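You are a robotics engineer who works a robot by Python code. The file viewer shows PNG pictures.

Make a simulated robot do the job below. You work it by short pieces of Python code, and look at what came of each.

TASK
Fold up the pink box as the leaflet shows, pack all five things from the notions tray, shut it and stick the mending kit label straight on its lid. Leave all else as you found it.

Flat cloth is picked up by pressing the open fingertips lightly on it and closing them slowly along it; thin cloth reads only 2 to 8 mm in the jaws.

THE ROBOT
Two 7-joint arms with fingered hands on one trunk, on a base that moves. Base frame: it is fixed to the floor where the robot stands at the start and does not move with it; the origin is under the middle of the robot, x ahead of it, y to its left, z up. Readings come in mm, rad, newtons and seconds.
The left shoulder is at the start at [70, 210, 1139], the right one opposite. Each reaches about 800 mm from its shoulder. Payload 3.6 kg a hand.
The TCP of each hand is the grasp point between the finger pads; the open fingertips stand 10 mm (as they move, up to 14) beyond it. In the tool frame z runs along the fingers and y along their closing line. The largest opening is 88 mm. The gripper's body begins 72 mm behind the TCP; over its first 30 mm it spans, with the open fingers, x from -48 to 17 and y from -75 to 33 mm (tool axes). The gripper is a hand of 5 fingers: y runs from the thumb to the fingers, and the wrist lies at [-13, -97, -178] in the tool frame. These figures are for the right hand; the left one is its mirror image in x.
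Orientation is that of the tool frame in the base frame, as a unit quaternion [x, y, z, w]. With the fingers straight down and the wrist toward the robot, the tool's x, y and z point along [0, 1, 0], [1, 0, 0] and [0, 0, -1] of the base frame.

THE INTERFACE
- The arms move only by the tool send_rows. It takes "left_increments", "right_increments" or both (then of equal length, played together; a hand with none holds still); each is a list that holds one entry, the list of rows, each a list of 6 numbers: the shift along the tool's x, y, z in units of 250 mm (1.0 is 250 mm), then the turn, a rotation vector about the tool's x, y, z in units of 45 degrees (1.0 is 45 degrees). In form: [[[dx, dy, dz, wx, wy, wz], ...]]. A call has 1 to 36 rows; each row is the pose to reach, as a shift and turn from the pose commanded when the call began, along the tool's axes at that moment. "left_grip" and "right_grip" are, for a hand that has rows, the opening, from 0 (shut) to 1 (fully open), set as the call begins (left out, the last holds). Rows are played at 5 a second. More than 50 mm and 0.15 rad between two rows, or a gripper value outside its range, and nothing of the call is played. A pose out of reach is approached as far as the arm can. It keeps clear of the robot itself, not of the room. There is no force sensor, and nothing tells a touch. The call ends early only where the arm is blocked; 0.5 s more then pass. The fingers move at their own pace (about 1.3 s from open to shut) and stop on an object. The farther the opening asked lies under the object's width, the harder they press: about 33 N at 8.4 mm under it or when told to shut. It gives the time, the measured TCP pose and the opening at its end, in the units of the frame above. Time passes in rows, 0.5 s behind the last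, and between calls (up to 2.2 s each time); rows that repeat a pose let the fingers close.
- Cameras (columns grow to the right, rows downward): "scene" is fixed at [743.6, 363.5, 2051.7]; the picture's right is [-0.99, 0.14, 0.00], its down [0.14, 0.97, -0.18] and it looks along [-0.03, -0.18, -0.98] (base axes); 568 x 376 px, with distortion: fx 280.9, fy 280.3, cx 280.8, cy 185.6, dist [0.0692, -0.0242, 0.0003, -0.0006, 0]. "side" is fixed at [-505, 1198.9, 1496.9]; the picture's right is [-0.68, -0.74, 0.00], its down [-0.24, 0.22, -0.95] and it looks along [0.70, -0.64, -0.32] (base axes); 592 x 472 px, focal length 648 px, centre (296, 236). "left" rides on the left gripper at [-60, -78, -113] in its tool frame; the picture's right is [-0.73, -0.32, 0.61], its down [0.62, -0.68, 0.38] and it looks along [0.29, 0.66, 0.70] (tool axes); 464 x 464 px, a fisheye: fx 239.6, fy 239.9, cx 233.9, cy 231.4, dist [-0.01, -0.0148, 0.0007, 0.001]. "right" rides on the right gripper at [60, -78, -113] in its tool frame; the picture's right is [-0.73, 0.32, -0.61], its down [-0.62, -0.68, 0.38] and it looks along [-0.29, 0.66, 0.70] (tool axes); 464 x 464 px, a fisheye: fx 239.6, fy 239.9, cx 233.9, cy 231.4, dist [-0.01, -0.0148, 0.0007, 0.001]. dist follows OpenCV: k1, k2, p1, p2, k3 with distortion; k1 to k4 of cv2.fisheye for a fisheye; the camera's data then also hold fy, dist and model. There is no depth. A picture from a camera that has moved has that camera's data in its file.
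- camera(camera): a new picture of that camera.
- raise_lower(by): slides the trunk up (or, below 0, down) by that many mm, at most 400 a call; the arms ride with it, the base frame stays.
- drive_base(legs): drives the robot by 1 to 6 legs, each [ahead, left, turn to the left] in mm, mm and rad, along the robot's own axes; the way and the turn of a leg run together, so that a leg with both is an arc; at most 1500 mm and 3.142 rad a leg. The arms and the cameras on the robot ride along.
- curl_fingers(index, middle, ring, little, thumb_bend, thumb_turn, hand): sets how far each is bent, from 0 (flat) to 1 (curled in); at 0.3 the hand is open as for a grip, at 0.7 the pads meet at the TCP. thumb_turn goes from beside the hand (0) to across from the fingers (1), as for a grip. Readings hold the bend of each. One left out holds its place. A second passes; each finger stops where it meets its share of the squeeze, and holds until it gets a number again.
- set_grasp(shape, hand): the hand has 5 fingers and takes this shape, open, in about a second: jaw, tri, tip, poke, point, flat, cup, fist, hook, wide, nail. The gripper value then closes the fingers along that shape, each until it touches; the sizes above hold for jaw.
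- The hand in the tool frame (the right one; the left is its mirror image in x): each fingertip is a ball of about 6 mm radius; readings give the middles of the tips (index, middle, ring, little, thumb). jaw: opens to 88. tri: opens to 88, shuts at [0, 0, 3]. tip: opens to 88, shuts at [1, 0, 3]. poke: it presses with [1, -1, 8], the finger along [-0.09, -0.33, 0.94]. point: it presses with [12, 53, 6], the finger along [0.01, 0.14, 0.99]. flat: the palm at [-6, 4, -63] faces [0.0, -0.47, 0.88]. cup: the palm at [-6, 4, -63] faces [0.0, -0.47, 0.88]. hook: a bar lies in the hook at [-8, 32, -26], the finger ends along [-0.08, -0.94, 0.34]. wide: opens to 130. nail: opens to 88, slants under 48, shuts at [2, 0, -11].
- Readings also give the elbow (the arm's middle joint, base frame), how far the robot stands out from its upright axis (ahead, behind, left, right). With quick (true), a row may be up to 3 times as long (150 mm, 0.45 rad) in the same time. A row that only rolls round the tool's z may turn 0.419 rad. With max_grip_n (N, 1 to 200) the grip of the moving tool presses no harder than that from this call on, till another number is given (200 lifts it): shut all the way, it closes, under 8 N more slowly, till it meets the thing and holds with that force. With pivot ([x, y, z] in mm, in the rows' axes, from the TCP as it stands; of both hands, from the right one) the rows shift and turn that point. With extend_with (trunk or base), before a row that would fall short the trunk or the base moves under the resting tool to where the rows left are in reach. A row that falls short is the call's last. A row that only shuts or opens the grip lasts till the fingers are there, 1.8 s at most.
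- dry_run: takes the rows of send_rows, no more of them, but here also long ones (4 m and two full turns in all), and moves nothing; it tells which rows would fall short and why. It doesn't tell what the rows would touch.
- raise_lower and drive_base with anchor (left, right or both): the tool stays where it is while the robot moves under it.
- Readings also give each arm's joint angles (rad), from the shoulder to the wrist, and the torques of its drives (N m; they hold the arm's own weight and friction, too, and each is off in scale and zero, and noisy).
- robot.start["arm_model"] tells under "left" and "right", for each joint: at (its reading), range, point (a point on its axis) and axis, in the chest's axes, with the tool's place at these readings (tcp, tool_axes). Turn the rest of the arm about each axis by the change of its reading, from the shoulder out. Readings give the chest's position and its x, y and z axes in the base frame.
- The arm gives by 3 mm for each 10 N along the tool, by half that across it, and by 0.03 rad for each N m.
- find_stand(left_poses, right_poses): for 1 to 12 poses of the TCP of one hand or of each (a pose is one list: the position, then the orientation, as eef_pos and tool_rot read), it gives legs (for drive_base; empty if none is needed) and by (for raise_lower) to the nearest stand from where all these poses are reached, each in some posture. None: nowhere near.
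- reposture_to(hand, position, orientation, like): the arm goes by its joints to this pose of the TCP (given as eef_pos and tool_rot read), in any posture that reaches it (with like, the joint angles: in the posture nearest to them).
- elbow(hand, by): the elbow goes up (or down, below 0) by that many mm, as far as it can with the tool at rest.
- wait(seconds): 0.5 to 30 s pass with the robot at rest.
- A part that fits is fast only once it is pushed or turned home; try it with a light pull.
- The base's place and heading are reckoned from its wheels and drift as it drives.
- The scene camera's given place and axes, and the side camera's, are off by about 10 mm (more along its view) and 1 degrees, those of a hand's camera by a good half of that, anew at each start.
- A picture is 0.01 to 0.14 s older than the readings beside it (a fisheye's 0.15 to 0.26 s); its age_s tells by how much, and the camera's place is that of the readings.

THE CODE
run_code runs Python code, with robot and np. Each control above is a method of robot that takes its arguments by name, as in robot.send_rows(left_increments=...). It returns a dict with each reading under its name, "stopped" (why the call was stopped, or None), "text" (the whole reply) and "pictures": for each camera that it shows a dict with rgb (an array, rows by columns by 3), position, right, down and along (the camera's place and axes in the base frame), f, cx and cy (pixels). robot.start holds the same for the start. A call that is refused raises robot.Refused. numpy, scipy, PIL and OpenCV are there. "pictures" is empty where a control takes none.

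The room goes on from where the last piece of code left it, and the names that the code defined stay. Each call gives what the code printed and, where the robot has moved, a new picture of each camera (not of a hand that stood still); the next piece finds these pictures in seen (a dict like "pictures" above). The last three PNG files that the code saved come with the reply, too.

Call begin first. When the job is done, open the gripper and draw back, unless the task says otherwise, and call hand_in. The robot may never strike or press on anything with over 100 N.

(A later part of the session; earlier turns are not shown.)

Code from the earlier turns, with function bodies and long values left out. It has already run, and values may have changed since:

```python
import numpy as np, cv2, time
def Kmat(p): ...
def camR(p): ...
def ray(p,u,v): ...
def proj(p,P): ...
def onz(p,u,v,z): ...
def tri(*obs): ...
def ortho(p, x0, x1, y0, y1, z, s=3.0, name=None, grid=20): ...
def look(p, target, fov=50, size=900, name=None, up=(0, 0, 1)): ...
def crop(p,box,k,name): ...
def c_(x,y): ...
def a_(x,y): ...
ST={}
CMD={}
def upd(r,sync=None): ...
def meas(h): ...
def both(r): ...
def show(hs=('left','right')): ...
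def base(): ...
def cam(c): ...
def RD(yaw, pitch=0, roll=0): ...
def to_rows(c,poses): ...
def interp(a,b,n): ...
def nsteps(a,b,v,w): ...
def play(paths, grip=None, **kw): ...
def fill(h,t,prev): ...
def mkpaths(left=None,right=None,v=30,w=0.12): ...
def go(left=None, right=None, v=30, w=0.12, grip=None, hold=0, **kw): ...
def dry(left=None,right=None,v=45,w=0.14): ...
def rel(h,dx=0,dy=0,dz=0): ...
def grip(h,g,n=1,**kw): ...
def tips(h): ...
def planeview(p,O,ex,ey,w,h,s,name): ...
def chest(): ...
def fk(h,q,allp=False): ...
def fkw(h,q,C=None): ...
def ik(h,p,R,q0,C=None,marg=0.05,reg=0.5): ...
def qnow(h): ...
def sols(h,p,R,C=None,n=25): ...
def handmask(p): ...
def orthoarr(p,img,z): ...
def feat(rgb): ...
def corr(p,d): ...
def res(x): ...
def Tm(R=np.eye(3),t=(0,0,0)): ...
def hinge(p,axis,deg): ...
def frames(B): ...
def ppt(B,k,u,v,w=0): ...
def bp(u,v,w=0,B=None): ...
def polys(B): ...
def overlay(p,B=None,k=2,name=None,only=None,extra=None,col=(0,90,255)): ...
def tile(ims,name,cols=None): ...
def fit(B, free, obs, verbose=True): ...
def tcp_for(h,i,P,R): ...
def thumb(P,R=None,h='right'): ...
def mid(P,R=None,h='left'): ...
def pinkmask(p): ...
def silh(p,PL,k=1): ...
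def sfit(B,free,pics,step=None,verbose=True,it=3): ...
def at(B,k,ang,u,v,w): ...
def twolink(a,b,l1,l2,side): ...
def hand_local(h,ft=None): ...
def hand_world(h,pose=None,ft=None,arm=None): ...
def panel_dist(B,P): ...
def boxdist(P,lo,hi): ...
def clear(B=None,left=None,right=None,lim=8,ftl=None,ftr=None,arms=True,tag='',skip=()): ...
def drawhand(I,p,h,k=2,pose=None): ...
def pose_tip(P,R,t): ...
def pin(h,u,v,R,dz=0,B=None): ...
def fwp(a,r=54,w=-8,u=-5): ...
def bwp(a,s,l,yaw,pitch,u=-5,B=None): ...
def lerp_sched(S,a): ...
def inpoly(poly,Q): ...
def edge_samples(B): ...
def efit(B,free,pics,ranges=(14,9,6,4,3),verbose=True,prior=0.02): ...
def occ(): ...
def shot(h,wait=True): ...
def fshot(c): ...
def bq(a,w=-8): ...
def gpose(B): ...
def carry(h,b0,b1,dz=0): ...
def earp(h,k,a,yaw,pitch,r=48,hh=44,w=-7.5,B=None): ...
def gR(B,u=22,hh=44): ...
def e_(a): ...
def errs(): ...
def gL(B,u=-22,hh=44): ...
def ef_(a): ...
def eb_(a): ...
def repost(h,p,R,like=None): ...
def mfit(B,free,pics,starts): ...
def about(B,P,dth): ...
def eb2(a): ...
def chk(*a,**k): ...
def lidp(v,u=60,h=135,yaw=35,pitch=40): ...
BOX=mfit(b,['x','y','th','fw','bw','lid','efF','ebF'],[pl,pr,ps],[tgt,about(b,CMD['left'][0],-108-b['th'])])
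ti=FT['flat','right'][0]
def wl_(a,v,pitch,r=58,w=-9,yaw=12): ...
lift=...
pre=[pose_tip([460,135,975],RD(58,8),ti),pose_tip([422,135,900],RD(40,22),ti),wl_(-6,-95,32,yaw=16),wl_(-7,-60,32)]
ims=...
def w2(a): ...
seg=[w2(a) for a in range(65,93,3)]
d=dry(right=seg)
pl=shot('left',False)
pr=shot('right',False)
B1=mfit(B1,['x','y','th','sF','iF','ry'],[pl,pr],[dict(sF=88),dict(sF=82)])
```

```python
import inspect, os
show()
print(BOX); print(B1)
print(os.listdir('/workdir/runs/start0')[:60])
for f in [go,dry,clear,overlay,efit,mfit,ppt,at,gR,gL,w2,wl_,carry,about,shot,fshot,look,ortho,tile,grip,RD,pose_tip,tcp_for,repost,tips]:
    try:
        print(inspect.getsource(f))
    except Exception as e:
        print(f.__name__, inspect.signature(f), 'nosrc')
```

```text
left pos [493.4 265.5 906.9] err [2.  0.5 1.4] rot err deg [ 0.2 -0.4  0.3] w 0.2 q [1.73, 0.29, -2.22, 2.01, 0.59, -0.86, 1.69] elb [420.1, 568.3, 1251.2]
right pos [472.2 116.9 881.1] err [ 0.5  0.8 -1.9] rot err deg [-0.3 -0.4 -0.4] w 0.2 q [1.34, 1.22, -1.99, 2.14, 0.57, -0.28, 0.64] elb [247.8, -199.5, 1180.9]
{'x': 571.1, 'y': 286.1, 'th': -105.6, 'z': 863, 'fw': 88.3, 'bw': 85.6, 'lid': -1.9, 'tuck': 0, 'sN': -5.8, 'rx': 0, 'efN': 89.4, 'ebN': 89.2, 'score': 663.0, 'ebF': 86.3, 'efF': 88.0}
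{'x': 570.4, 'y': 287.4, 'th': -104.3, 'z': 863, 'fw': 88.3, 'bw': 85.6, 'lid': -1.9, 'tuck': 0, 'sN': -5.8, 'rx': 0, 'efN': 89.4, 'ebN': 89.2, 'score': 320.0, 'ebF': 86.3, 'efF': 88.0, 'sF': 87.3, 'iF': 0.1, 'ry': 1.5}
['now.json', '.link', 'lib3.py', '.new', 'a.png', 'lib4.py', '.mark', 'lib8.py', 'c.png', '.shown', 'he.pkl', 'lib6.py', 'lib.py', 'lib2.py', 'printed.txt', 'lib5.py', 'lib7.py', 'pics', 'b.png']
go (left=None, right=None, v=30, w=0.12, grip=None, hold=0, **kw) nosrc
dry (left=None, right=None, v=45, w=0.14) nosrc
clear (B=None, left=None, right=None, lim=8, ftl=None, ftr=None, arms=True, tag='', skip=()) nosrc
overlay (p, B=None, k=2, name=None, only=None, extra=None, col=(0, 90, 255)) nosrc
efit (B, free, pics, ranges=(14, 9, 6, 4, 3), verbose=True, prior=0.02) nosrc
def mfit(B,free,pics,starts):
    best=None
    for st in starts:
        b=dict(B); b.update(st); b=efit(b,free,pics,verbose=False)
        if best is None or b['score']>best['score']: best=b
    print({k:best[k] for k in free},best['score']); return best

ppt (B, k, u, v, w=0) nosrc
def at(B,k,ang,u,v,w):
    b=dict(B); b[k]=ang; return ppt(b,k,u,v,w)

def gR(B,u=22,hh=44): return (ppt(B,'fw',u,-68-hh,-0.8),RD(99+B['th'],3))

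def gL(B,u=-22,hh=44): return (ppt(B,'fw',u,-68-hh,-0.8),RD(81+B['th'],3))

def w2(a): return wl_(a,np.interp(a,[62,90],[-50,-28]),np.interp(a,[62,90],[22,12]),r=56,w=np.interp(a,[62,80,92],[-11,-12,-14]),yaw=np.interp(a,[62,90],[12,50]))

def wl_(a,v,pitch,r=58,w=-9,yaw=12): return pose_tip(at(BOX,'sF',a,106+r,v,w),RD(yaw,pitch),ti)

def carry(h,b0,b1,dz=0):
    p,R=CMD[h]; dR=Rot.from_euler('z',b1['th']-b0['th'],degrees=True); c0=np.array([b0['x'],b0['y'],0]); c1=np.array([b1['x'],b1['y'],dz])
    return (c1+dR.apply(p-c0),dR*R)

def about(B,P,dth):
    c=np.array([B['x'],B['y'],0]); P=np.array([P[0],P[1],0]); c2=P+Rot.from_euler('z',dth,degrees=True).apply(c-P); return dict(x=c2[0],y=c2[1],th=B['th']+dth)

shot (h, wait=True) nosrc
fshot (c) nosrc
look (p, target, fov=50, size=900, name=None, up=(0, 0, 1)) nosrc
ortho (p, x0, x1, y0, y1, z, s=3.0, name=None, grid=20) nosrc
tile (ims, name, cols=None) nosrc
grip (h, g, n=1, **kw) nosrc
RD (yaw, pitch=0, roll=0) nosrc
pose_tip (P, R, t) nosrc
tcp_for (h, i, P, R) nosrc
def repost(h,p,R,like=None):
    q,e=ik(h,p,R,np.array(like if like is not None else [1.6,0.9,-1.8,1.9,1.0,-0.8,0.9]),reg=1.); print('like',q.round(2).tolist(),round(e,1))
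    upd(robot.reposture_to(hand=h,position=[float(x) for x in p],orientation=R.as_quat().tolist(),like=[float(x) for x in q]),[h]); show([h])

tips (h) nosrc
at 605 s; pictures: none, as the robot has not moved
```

```python
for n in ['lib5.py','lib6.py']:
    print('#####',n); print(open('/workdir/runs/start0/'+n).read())
pL=shot('left'); pR=shot('right',False); pS=fshot('side'); pC=fshot('scene')
tile([overlay(pL,B1,2),overlay(pR,B1,2)],'a.png')
crop(pS,(150,150,592,472),2.5,'b.png')
crop(pC,(220,40,480,260),4,'c.png')
```

```text
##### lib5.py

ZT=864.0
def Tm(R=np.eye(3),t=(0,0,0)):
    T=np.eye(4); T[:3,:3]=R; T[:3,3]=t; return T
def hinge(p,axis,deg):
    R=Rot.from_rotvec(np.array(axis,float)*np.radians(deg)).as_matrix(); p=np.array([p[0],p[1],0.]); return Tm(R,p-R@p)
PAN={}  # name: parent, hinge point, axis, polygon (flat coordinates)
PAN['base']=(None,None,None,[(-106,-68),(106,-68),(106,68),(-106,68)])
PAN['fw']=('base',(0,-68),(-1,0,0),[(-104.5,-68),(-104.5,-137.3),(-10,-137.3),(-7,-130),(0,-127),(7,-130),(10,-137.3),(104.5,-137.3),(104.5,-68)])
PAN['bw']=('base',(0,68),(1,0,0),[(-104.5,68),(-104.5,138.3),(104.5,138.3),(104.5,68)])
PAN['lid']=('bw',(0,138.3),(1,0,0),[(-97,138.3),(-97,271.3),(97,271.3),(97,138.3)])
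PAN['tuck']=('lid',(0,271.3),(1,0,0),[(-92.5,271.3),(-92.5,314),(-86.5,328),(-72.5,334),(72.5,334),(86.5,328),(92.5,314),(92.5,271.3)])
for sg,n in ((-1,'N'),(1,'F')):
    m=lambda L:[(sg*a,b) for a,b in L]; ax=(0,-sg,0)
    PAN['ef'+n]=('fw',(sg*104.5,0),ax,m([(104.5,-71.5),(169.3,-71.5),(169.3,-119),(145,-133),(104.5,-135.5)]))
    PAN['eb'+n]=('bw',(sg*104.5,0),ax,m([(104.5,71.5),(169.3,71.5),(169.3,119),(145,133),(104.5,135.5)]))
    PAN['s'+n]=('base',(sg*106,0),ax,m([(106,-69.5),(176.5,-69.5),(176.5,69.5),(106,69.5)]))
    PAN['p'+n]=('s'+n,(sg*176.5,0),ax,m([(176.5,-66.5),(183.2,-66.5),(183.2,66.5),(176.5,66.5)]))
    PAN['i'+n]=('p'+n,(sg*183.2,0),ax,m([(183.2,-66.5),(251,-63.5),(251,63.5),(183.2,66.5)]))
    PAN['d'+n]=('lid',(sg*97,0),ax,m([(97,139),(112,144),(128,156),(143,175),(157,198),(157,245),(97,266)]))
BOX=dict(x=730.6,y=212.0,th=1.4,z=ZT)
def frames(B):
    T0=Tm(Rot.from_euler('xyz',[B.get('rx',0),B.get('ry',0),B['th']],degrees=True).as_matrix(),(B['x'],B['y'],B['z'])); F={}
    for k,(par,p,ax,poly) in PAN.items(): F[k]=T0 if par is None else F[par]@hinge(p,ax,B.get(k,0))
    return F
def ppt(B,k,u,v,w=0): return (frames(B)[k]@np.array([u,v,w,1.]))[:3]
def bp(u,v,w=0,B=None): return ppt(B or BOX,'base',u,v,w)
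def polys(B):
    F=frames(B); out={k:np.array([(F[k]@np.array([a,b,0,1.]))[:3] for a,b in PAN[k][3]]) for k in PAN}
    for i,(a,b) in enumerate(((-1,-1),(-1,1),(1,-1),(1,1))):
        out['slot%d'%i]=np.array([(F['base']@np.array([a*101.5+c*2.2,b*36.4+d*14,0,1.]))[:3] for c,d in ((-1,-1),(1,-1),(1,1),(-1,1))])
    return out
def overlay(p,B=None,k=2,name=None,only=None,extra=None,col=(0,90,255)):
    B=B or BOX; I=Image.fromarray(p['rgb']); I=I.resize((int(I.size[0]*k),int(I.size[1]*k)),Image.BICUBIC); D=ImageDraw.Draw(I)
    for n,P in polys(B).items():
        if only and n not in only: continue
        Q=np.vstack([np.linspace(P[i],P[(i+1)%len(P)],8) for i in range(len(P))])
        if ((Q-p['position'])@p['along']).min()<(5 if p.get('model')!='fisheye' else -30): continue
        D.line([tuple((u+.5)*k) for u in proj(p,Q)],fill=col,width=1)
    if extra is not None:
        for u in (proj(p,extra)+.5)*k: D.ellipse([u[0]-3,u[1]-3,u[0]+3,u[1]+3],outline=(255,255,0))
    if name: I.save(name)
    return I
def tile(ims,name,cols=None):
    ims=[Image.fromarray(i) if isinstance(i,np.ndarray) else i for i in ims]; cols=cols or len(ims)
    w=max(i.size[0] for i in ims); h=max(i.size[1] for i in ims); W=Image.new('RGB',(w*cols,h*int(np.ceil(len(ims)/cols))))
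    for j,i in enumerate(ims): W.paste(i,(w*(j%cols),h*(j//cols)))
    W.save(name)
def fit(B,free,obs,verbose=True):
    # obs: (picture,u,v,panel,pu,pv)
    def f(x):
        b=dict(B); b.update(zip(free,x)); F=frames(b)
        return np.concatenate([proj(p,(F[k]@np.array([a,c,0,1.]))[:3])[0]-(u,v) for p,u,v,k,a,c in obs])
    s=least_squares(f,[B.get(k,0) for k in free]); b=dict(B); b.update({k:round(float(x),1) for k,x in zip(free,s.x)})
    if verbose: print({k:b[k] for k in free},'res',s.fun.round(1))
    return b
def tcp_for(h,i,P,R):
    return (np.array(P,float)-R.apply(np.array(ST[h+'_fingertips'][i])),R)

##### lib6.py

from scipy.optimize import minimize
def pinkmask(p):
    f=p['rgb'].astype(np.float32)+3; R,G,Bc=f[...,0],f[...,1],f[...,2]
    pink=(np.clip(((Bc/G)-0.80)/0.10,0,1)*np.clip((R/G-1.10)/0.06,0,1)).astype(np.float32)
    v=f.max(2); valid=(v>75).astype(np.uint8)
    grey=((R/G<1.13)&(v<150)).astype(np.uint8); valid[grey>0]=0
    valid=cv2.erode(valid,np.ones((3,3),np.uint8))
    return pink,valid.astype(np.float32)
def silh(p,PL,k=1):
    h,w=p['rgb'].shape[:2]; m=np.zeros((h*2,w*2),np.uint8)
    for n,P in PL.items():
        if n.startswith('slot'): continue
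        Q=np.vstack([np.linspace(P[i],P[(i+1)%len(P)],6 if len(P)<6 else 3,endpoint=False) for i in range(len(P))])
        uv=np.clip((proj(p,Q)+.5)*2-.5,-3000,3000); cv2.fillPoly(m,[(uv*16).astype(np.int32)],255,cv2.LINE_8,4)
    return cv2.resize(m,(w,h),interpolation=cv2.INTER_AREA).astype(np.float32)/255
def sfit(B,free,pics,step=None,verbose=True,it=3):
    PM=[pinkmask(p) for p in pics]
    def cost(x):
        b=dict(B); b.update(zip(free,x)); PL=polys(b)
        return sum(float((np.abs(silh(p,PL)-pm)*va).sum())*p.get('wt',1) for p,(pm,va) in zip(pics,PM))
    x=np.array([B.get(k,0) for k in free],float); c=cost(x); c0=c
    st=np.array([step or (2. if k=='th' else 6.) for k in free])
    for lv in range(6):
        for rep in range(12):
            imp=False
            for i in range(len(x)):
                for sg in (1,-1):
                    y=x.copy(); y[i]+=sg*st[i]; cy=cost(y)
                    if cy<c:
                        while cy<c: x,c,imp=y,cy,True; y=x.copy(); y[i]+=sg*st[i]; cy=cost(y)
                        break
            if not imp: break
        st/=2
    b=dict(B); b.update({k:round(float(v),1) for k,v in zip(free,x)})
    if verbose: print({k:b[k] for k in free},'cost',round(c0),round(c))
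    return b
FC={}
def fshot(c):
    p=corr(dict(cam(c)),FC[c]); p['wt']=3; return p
at 605 s; pictures: scene, right, side, a.png, b.png, c.png
```

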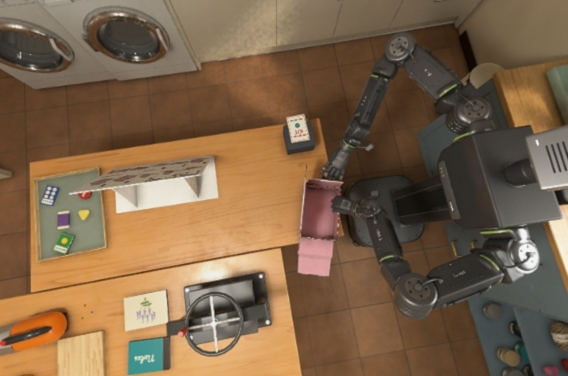

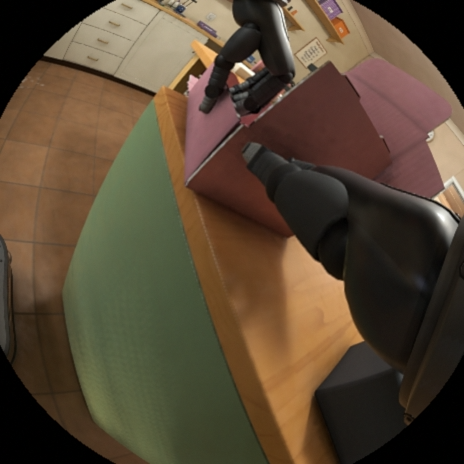

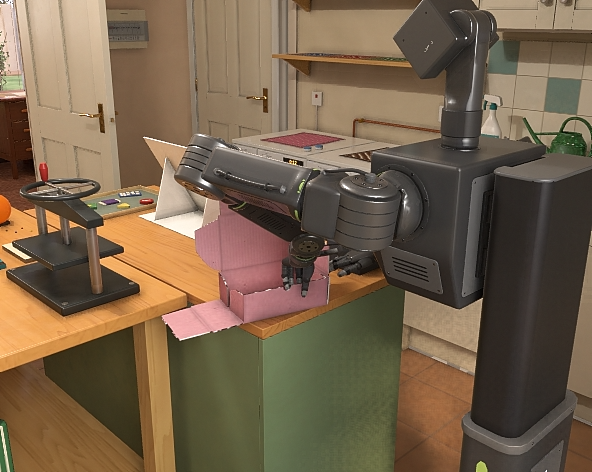

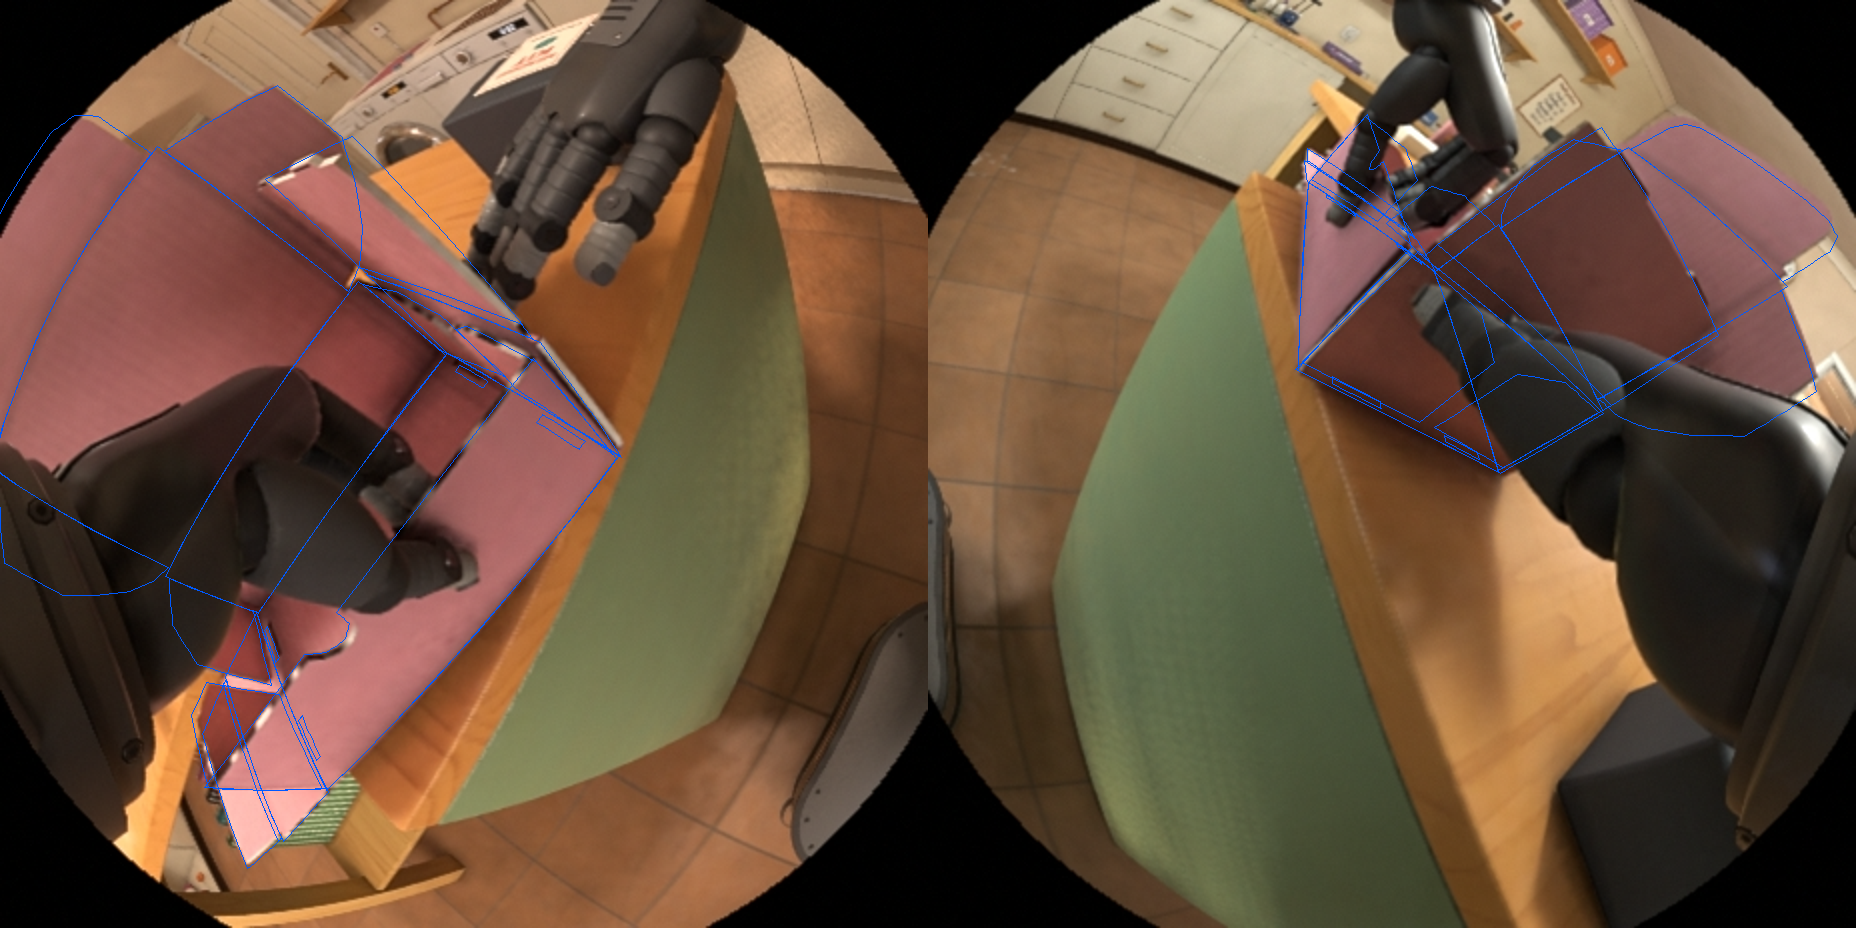

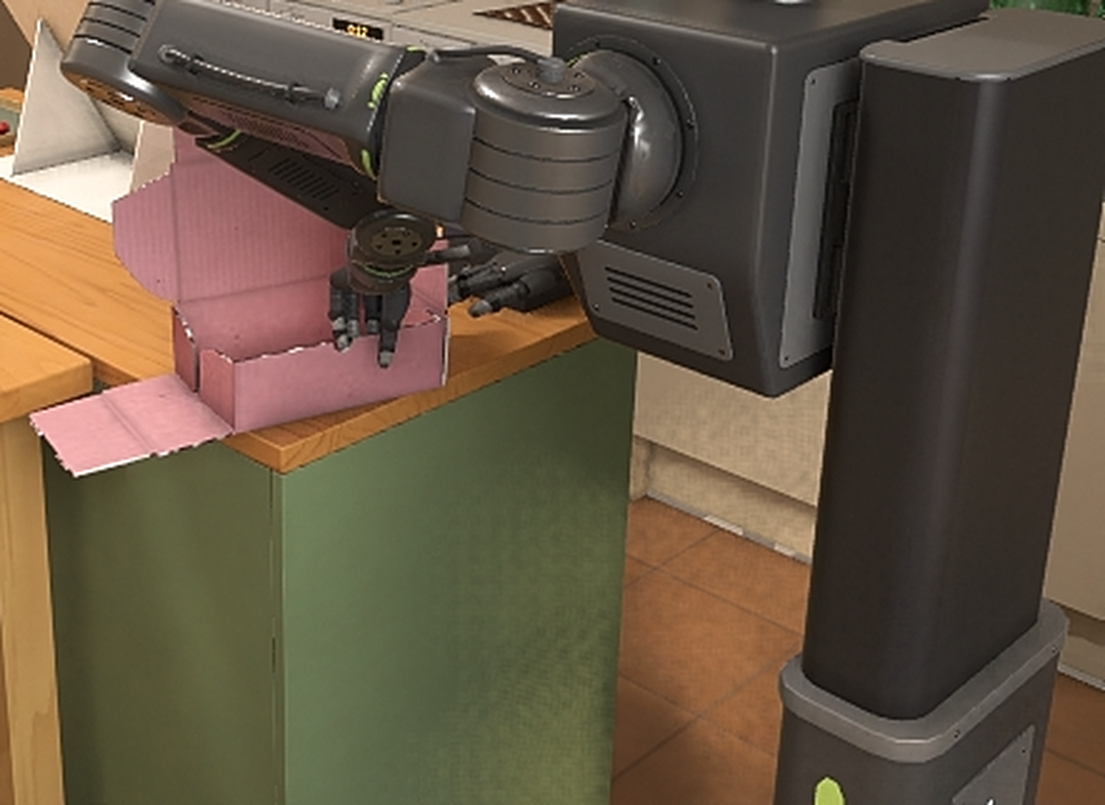

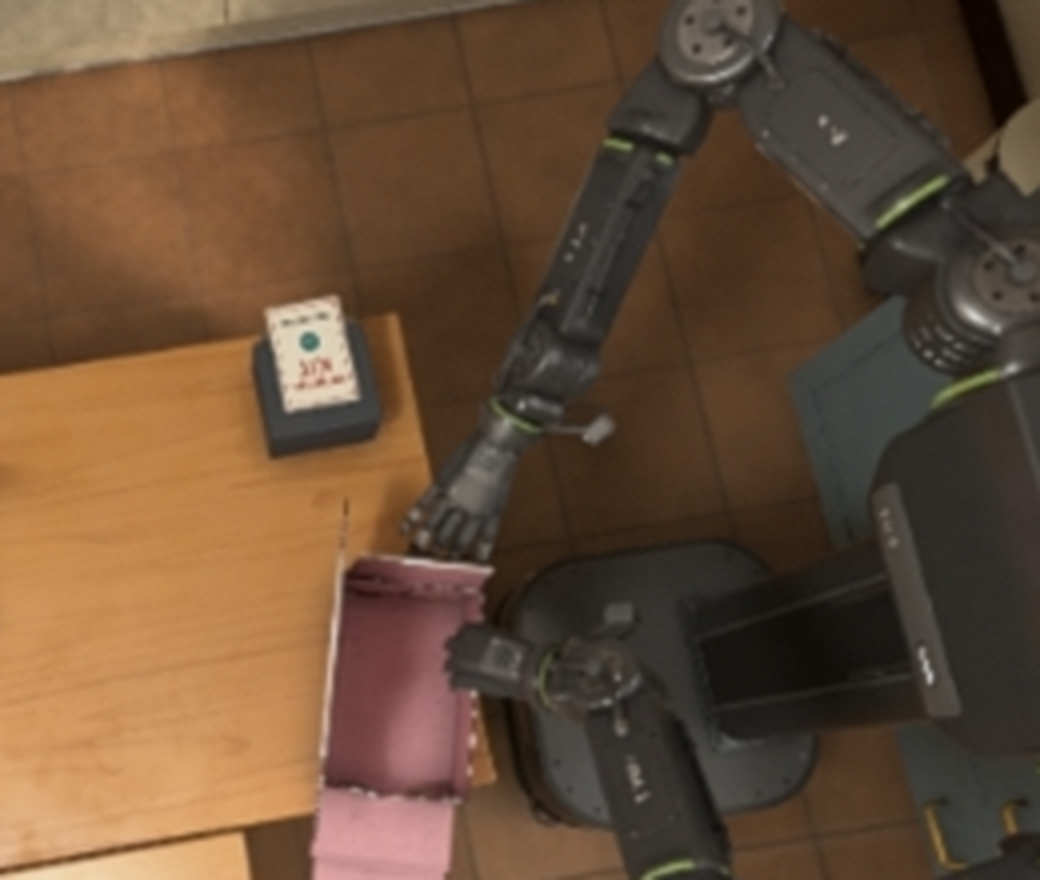

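```python
BOX.update(x=570.8,y=286.8,th=-105.0)
for a in (92,80,70,62,55):
    p,R=w2(a); print(a,p.round(0),R.apply([0,1,0]).round(2))
pw=w2(56)
W=[w2(80),w2(70),w2(62),pw,(pw[0]+[-45,-10,0],pw[1]),(pw[0]+[-45,-60,120],pw[1])]
for i,(w_,a) in enumerate(zip(W,(79,69,61,57,57,57))):
    clear(dict(BOX,sF=a),right=w_,tag=str(i))
d=dry(right=W)
print(ST['right_fingertips'],ST['left_fingertips'])
print([k for k in ST])
```

```text
92 [472. 116. 883.] [0.6 0.8 0.2]
80 [451. 122. 875.] [0.8 0.6 0.3]
70 [433. 131. 866.] [0.9 0.4 0.3]
62 [422. 139. 858.] [0.9 0.2 0.4]
55 [420. 134. 854.] [0.9 0.2 0.4]
0 hands 62 (ix2/ixT) L-fw:mdT=-3,ixT=-3,rgT=-2 | R-sF:ixT=3,ix3=7
1 hands 69 (ix2/ixT) L-fw:mdT=-3,ixT=-3,rgT=-2 | R-sF:ixT=2,ix3=4,ix2=7 | R-pF:ix3=5,ix2=7 | R-iF:ix2=7
2 hands 75 (ix2/ixT) L-fw:mdT=-3,ixT=-3,rgT=-2 | R-sF:ixT=1,ix3=2,ix2=2 | R-pF:ix2=2,ix3=3,ixT=8 | R-iF:ix2=3,ix3=7
3 hands 80 (ix2/ixT) L-fw:mdT=-3,ixT=-3,rgT=-2 | R-sF:ixT=3,ix3=3,ix2=3 | R-pF:ix2=3,ix3=4 | R-iF:ix2=4
4 hands 108 (ix2/ixT) L-fw:mdT=-3,ixT=-3,rgT=-2
5 hands 119 (cam/thT) L-fw:mdT=-3,ixT=-3,rgT=-2 | right IK err 72 q [1.47, 1.7, -2.33, 2.46, -0.76, -0.47, 1.99]
right hand would fall short: row 10, 11, 12 (row 10: joint 4 at its end (1 is at the shoulder); short by 17.0 mm and 0.0 rad; the last pose is in reach with the trunk moved by 100.0 mm; with extend_with the robot looks for a place from which the rows are in reach)
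right fingertips at the last pose, as now bent (base frame): [[439.0, 99.0, 1027.0], [451.0, 82.0, 1018.0], [448.0, 63.0, 1023.0], [431.0, 40.0, 1026.0], [397.0, 114.0, 1028.0]]
[[10.2, 81.6, -22.5], [-9.0, 86.5, -13.0], [-27.1, 82.3, -20.2], [-46.2, 62.5, -29.7], [33.9, 47.0, -39.2]] [[-5.0, 6.9, 2.7], [5.7, 3.3, 3.7], [23.1, -1.8, -1.0], [35.5, -0.4, -10.2], [-0.8, -5.6, 3.6]]
['stopped', 'time_s', 'left_eef_pos', 'left_tool_rot', 'left_grip_width', 'left_shape', 'left_bend', 'left_fingertips', 'left_joint angles', 'left_joint torques', 'left_elbow', 'right_eef_pos', 'right_tool_rot', 'right_grip_width', 'right_shape', 'right_bend', 'right_fingertips', 'right_joint angles', 'right_joint torques', 'right_elbow', 'trunk travel left (down, up)', 'robot x, y, heading', 'stands out', 'chest position', 'chest axes', 'arm_model', "right joints allow a turn about the tool's z of", "left joints allow a turn about the tool's z of", 'left hand out of reach, approached as far as the arm can']
at 605 s; pictures: scene, side
```

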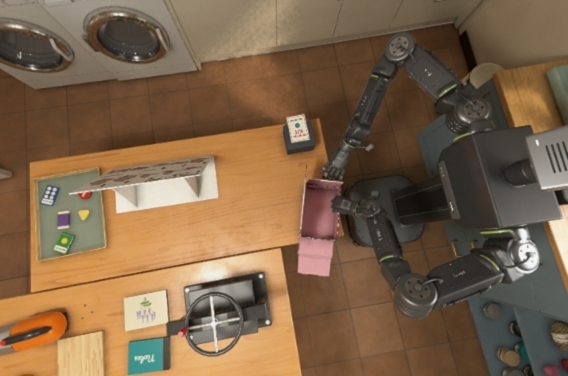

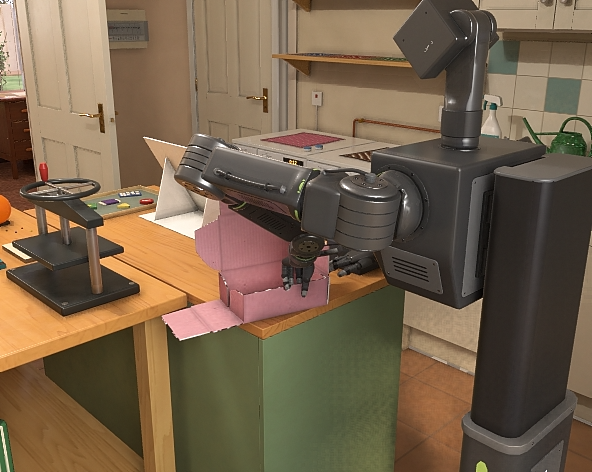

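```python
W=[w2(80),w2(70),w2(62),pw,(pw[0]+[-35,-25,5],pw[1])]
d=dry(right=W)
if 'every row' in d['text']:
    go(right=W,v=12,w=0.1)
show()
pL=shot('left'); pR=shot('right',False); pS=fshot('side')
B1=mfit(BOX,['x','y','th','sF','iF'],[pL,pR],[dict(sF=55),dict(sF=62)])
tile([overlay(pL,B1,2),overlay(pR,B1,2)],'a.png')
```

```text
every row is in reach
right fingertips at the last pose, as now bent (base frame): [[449.0, 133.0, 912.0], [461.0, 116.0, 903.0], [458.0, 97.0, 908.0], [441.0, 74.0, 911.0], [407.0, 149.0, 913.0]]
left pos [493.2 265.3 906.9] err [1.8 0.3 1.4] rot err deg [ 0.1 -0.3  0.1] w 0.2 q [1.73, 0.29, -2.22, 2.01, 0.59, -0.85, 1.69] elb [420.1, 568.3, 1251.2]
right pos [385.2 109.5 858.5] err [-0.3 -0.2 -0.8] rot err deg [-0.2 -0.2  0. ] w 0.0 q [0.43, 1.22, -1.55, 2.43, -0.65, -1.1, 1.68] elb [179.6, -196.7, 1101.9]
{'x': 572.8, 'y': 282.8, 'th': -108.3, 'sF': 57.0, 'iF': 1.5} 331.0
at 610 s; pictures: scene, right, side, a.png
```

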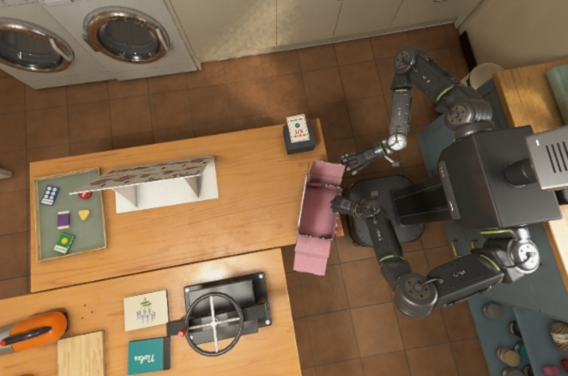

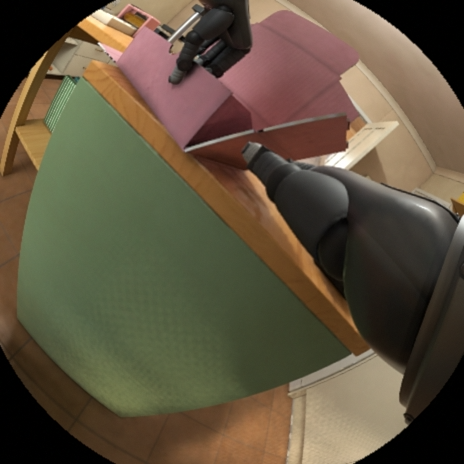

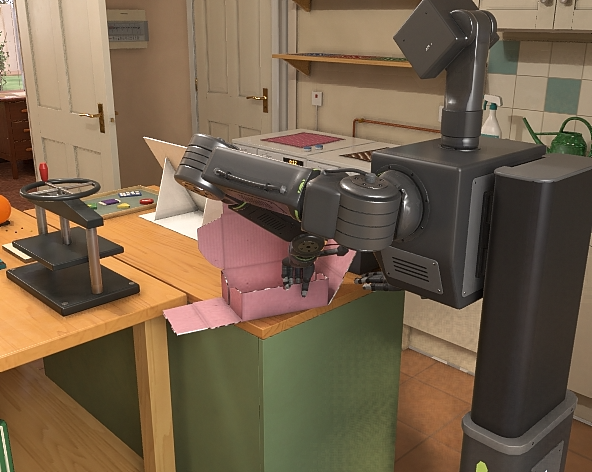

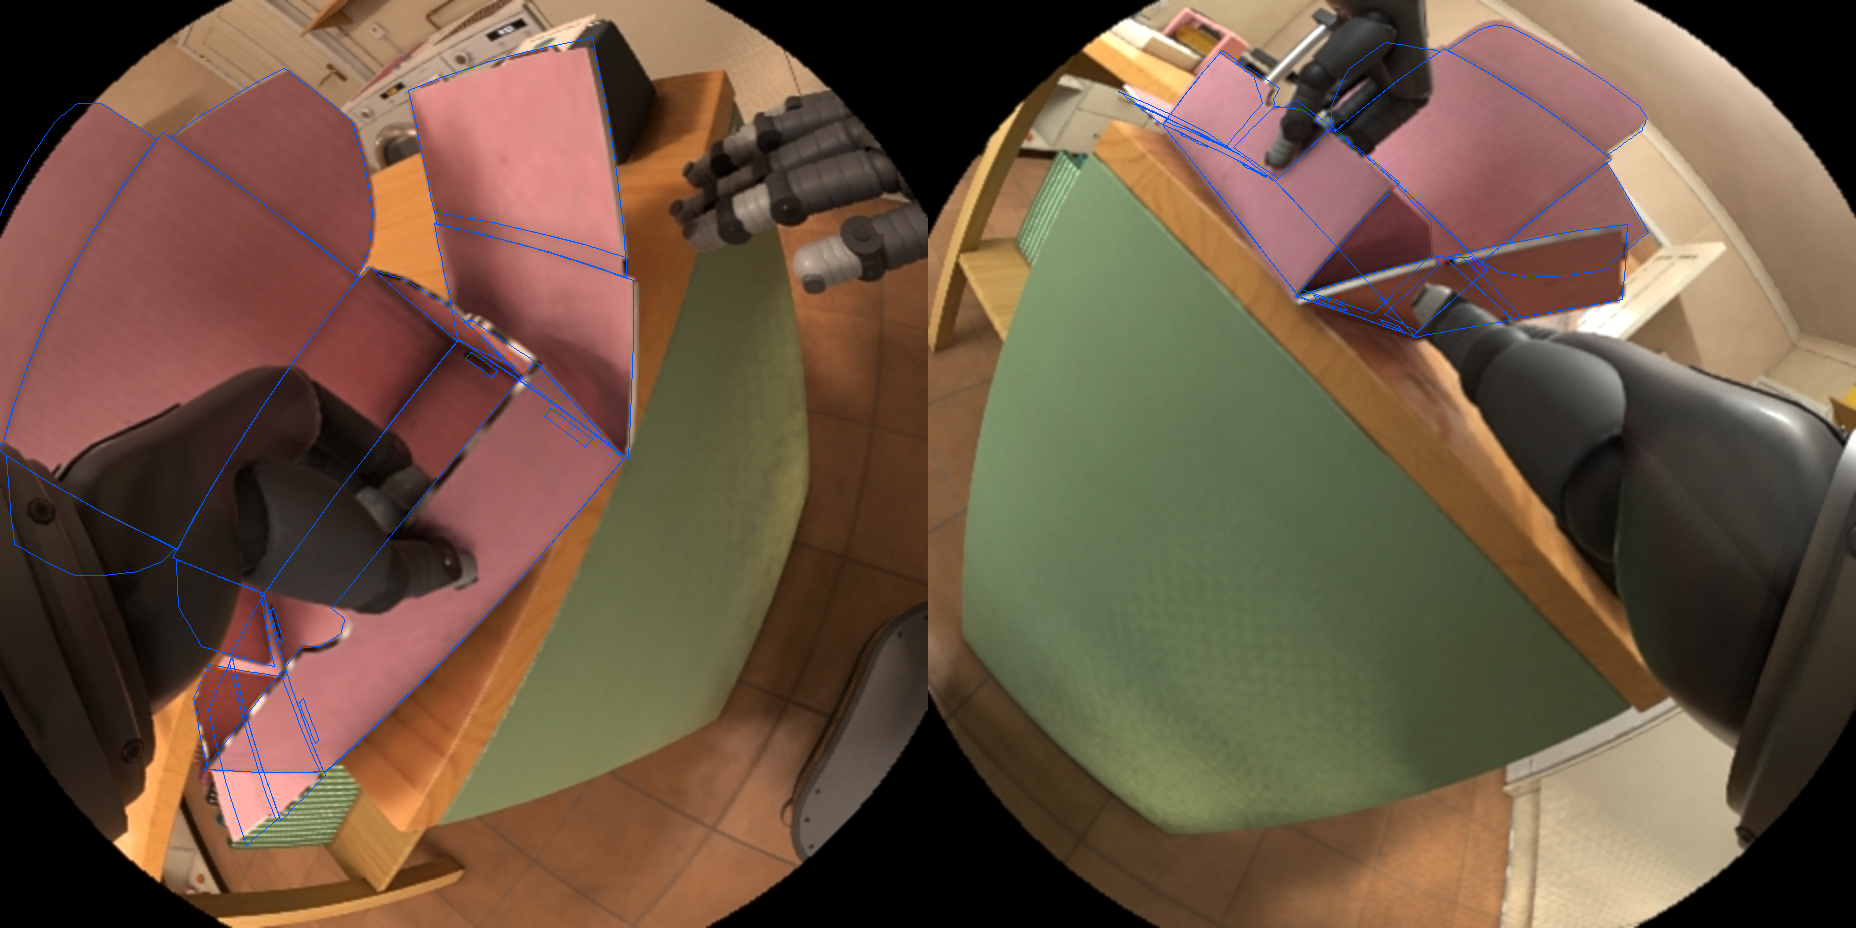

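```python
BOX.update(x=572.8,y=283.2,th=-108.2,sF=57,iF=1.5)
WR=[(np.array([395,30,880.]),RD(15,18)),(np.array([430,-10,990.]),RD(20,5))]
for w_ in WR: clear(BOX,right=w_)
d=dry(right=WR)
b1=dict(BOX,x=580,y=292,th=-78)
PL=[]
for t in np.linspace(0,1,7):
    b=dict(BOX,x=BOX['x']+(b1['x']-BOX['x'])*t,y=BOX['y']+(b1['y']-BOX['y'])*t,th=BOX['th']+(b1['th']-BOX['th'])*t)
    PL.append(carry('left',BOX,b,2.5))
print(PL[-1][0])
d2=dry(left=PL)
clear(b1,left=PL[-1],right=WR[-1])
```

```text
hands 182 (ix1/ixT) L-fw:mdT=-4,ixT=-4,rgT=-3
 hands 208 (cam/thT) L-fw:mdT=-4,ixT=-4,rgT=-3
every row is in reach
right fingertips at the last pose, as now bent (base frame): [[501.0, 27.0, 1017.0], [512.0, 11.0, 1011.0], [514.0, -8.0, 1017.0], [502.0, -32.0, 1026.0], [459.0, 37.0, 1033.0]]
[518.9 235.3 908. ]
every row is in reach
left fingertips at the last pose, as now bent (base frame): [[526.0, 231.0, 906.0], [523.0, 245.0, 906.0], [520.0, 260.0, 909.0], [521.0, 272.0, 919.0], [515.0, 236.0, 906.0]]
 hands 115 (cam/thT) L-fw:mdT=-4,ixT=-3,rgT=-3
at 610 s; pictures: scene, side
```

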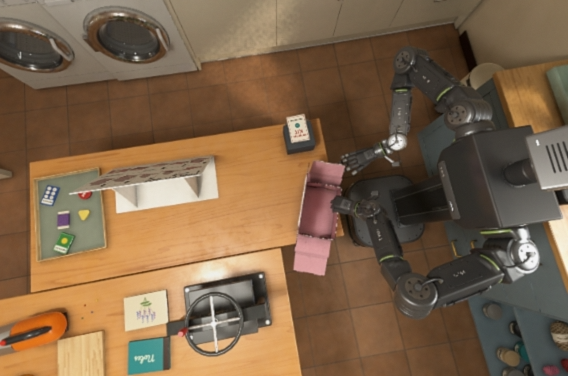

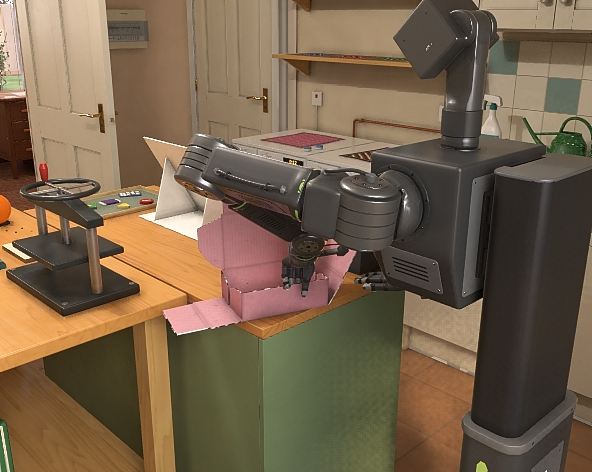

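```python
go(right=WR,v=25)
upd(robot.set_grasp(shape='jaw',hand='right'))
go(left=PL,v=10,w=0.06)
show()
pL=shot('left'); pR=shot('right',False); pS=fshot('side')
B1=mfit(b1,['x','y','th','sF','sN','fw','bw'],[pL,pR,pS],[dict(),dict(th=-81),dict(sN=0)])
tile([overlay(pL,B1,2),overlay(pR,B1,2)],'a.png')
```

```text
left pos [520.8 236.8 910.2] err [1.9 1.5 2.2] rot err deg [-0.1 -0.1 -0. ] w 0.2 q [1.56, 0.12, -2.04, 1.8, 0.75, -1.27, 1.92] elb [428.4, 519.2, 1213.7]
right pos [429.9 -10.3 990. ] err [-0.1 -0.3  0. ] rot err deg [-0.2 -0.3  0.1] w 82.0 q [0.68, 1.76, -1.07, 2.44, 0.84, -0.58, 0.76] elb [108.2, -224.6, 1267.4]
{'x': 578.7, 'y': 289.6, 'th': -77.2, 'sF': 57.4, 'sN': -2.7, 'fw': 88.6, 'bw': 86.5} 715.0
at 616 s; pictures: scene, right, left, side, a.png
```

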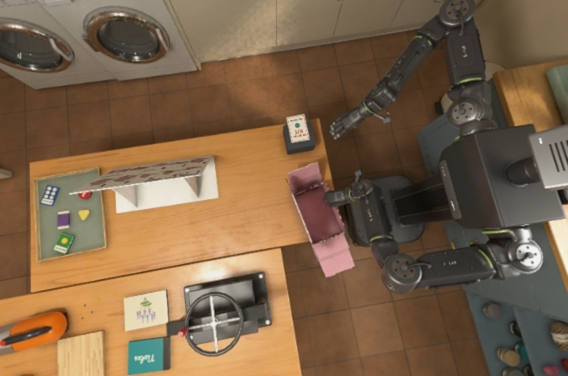

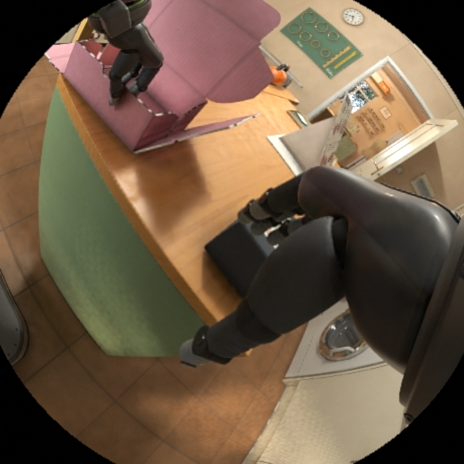

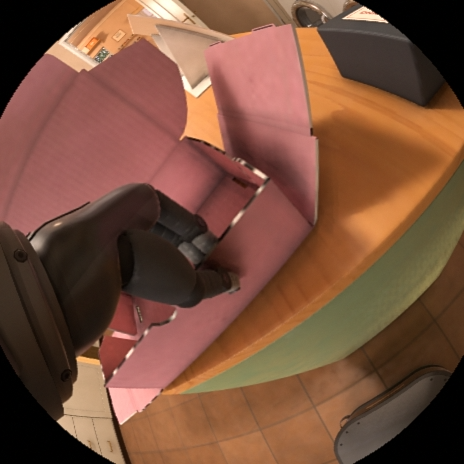

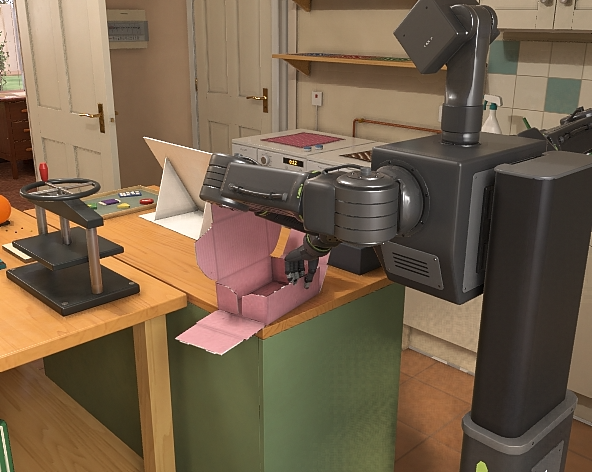

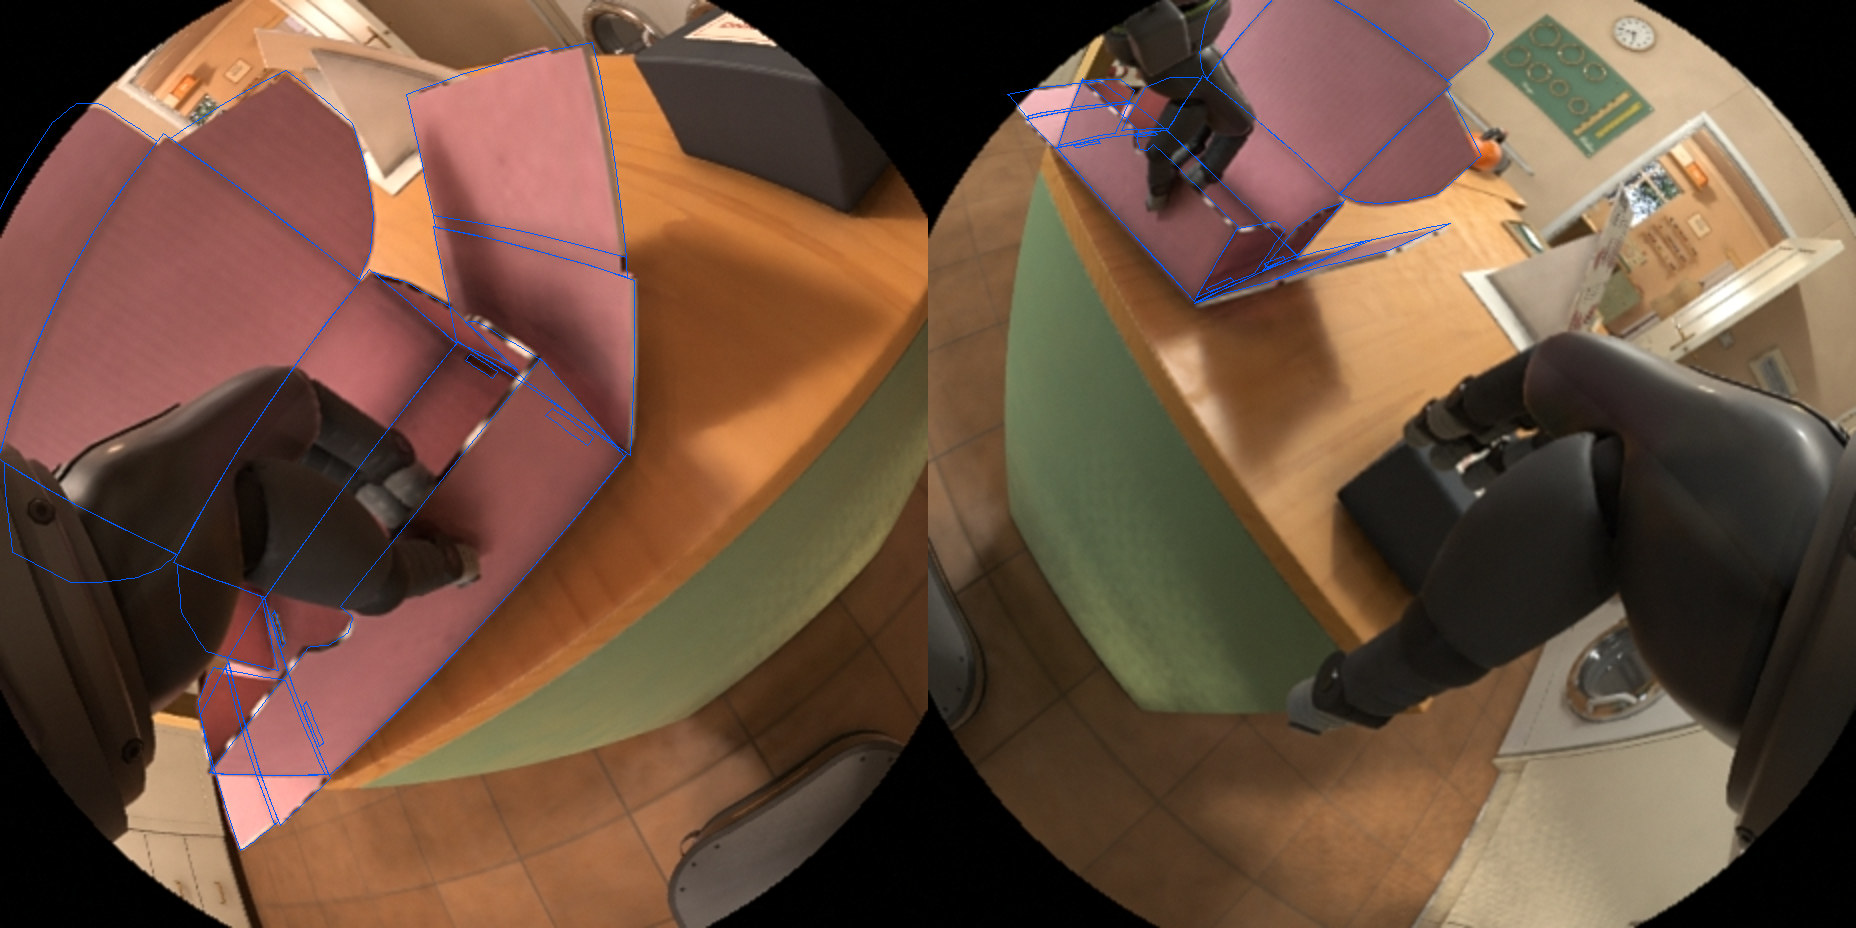

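```python
BOX.update({k:B1[k] for k in ('x','y','th','sF','sN','fw','bw')})
grip('left',0.45,1)
p,R=CMD['left']
WL=[p+[0,0,50],p+[-10,10,85],(np.array([470,470,1000.]),RD(-25,5))]
g=(ppt(BOX,'fw',8,-68-44,-0.8),RD(100+BOX['th'],3))
WR=[(np.array([450,120,1010.]),g[1]),(g[0]+[0,0,85],g[1])]
for w_ in WL: clear(BOX,left=fill('left',w_,CMD['left']))
for w_ in WR: clear(BOX,left=WL[-1],right=w_)
d=dry(left=WL); d2=dry(right=WR)
if 'every row' in d['text'] and 'every row' in d2['text']:
    go(left=WL,v=20)
    go(right=WR,v=25,grip={'right':0.45})
show()
pL=shot('left'); pR=shot('right',False); pS=fshot('side')
B1=mfit(BOX,['x','y','th','sF','sN','fw','bw'],[pL,pR,pS],[dict(),dict(th=-80)])
tile([overlay(pL,B1,2),overlay(pR,B1,2)],'a.png')
```

```text
hands 145 (cam/ix0) 
 hands 154 (cam/cam) 
 hands 395 (cam/cam) 
 hands 268 (cam/cam) right IK err 9 q [1.52, 1.24, -1.71, 2.46, 0.85, -1.04, 1.02]
 hands 128 (cam/cam) 
every row is in reach
left fingertips at the last pose, as now bent (base frame): [[492.0, 455.0, 1000.0], [497.0, 468.0, 999.0], [504.0, 481.0, 1002.0], [509.0, 492.0, 1012.0], [446.0, 482.0, 995.0]]
right hand would fall short: row 2, 6, 7 (row 2: joint 4 at its end (1 is at the shoulder); short by 12.0 mm and 0.0 rad; the last pose is in reach with the trunk moved by -150.0 mm; with extend_with the robot looks for a place from which the rows are in reach)
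right fingertips at the last pose, as now bent (base frame): [[556.0, 290.0, 992.0], [562.0, 277.0, 991.0], [568.0, 264.0, 994.0], [570.0, 251.0, 1010.0], [466.0, 247.0, 988.0]]
left pos [520.7 236.8 910.4] err [1.8 1.5 2.4] rot err deg [-0.1 -0.1 -0.1] w 39.1 q [1.56, 0.12, -2.04, 1.8, 0.74, -1.27, 1.93] elb [428.4, 519.2, 1213.7]
right pos [429.8 -10.2 990.1] err [-0.2 -0.2  0.1] rot err deg [-0.2 -0.3  0.1] w 82.0 q [0.68, 1.76, -1.07, 2.44, 0.84, -0.58, 0.76] elb [108.2, -224.6, 1267.4]
{'x': 573.1, 'y': 294.8, 'th': -71.8, 'sF': 57.3, 'sN': -3.1, 'fw': 87.7, 'bw': 87.0} 713.0
at 619 s; pictures: scene, left, side, a.png
```

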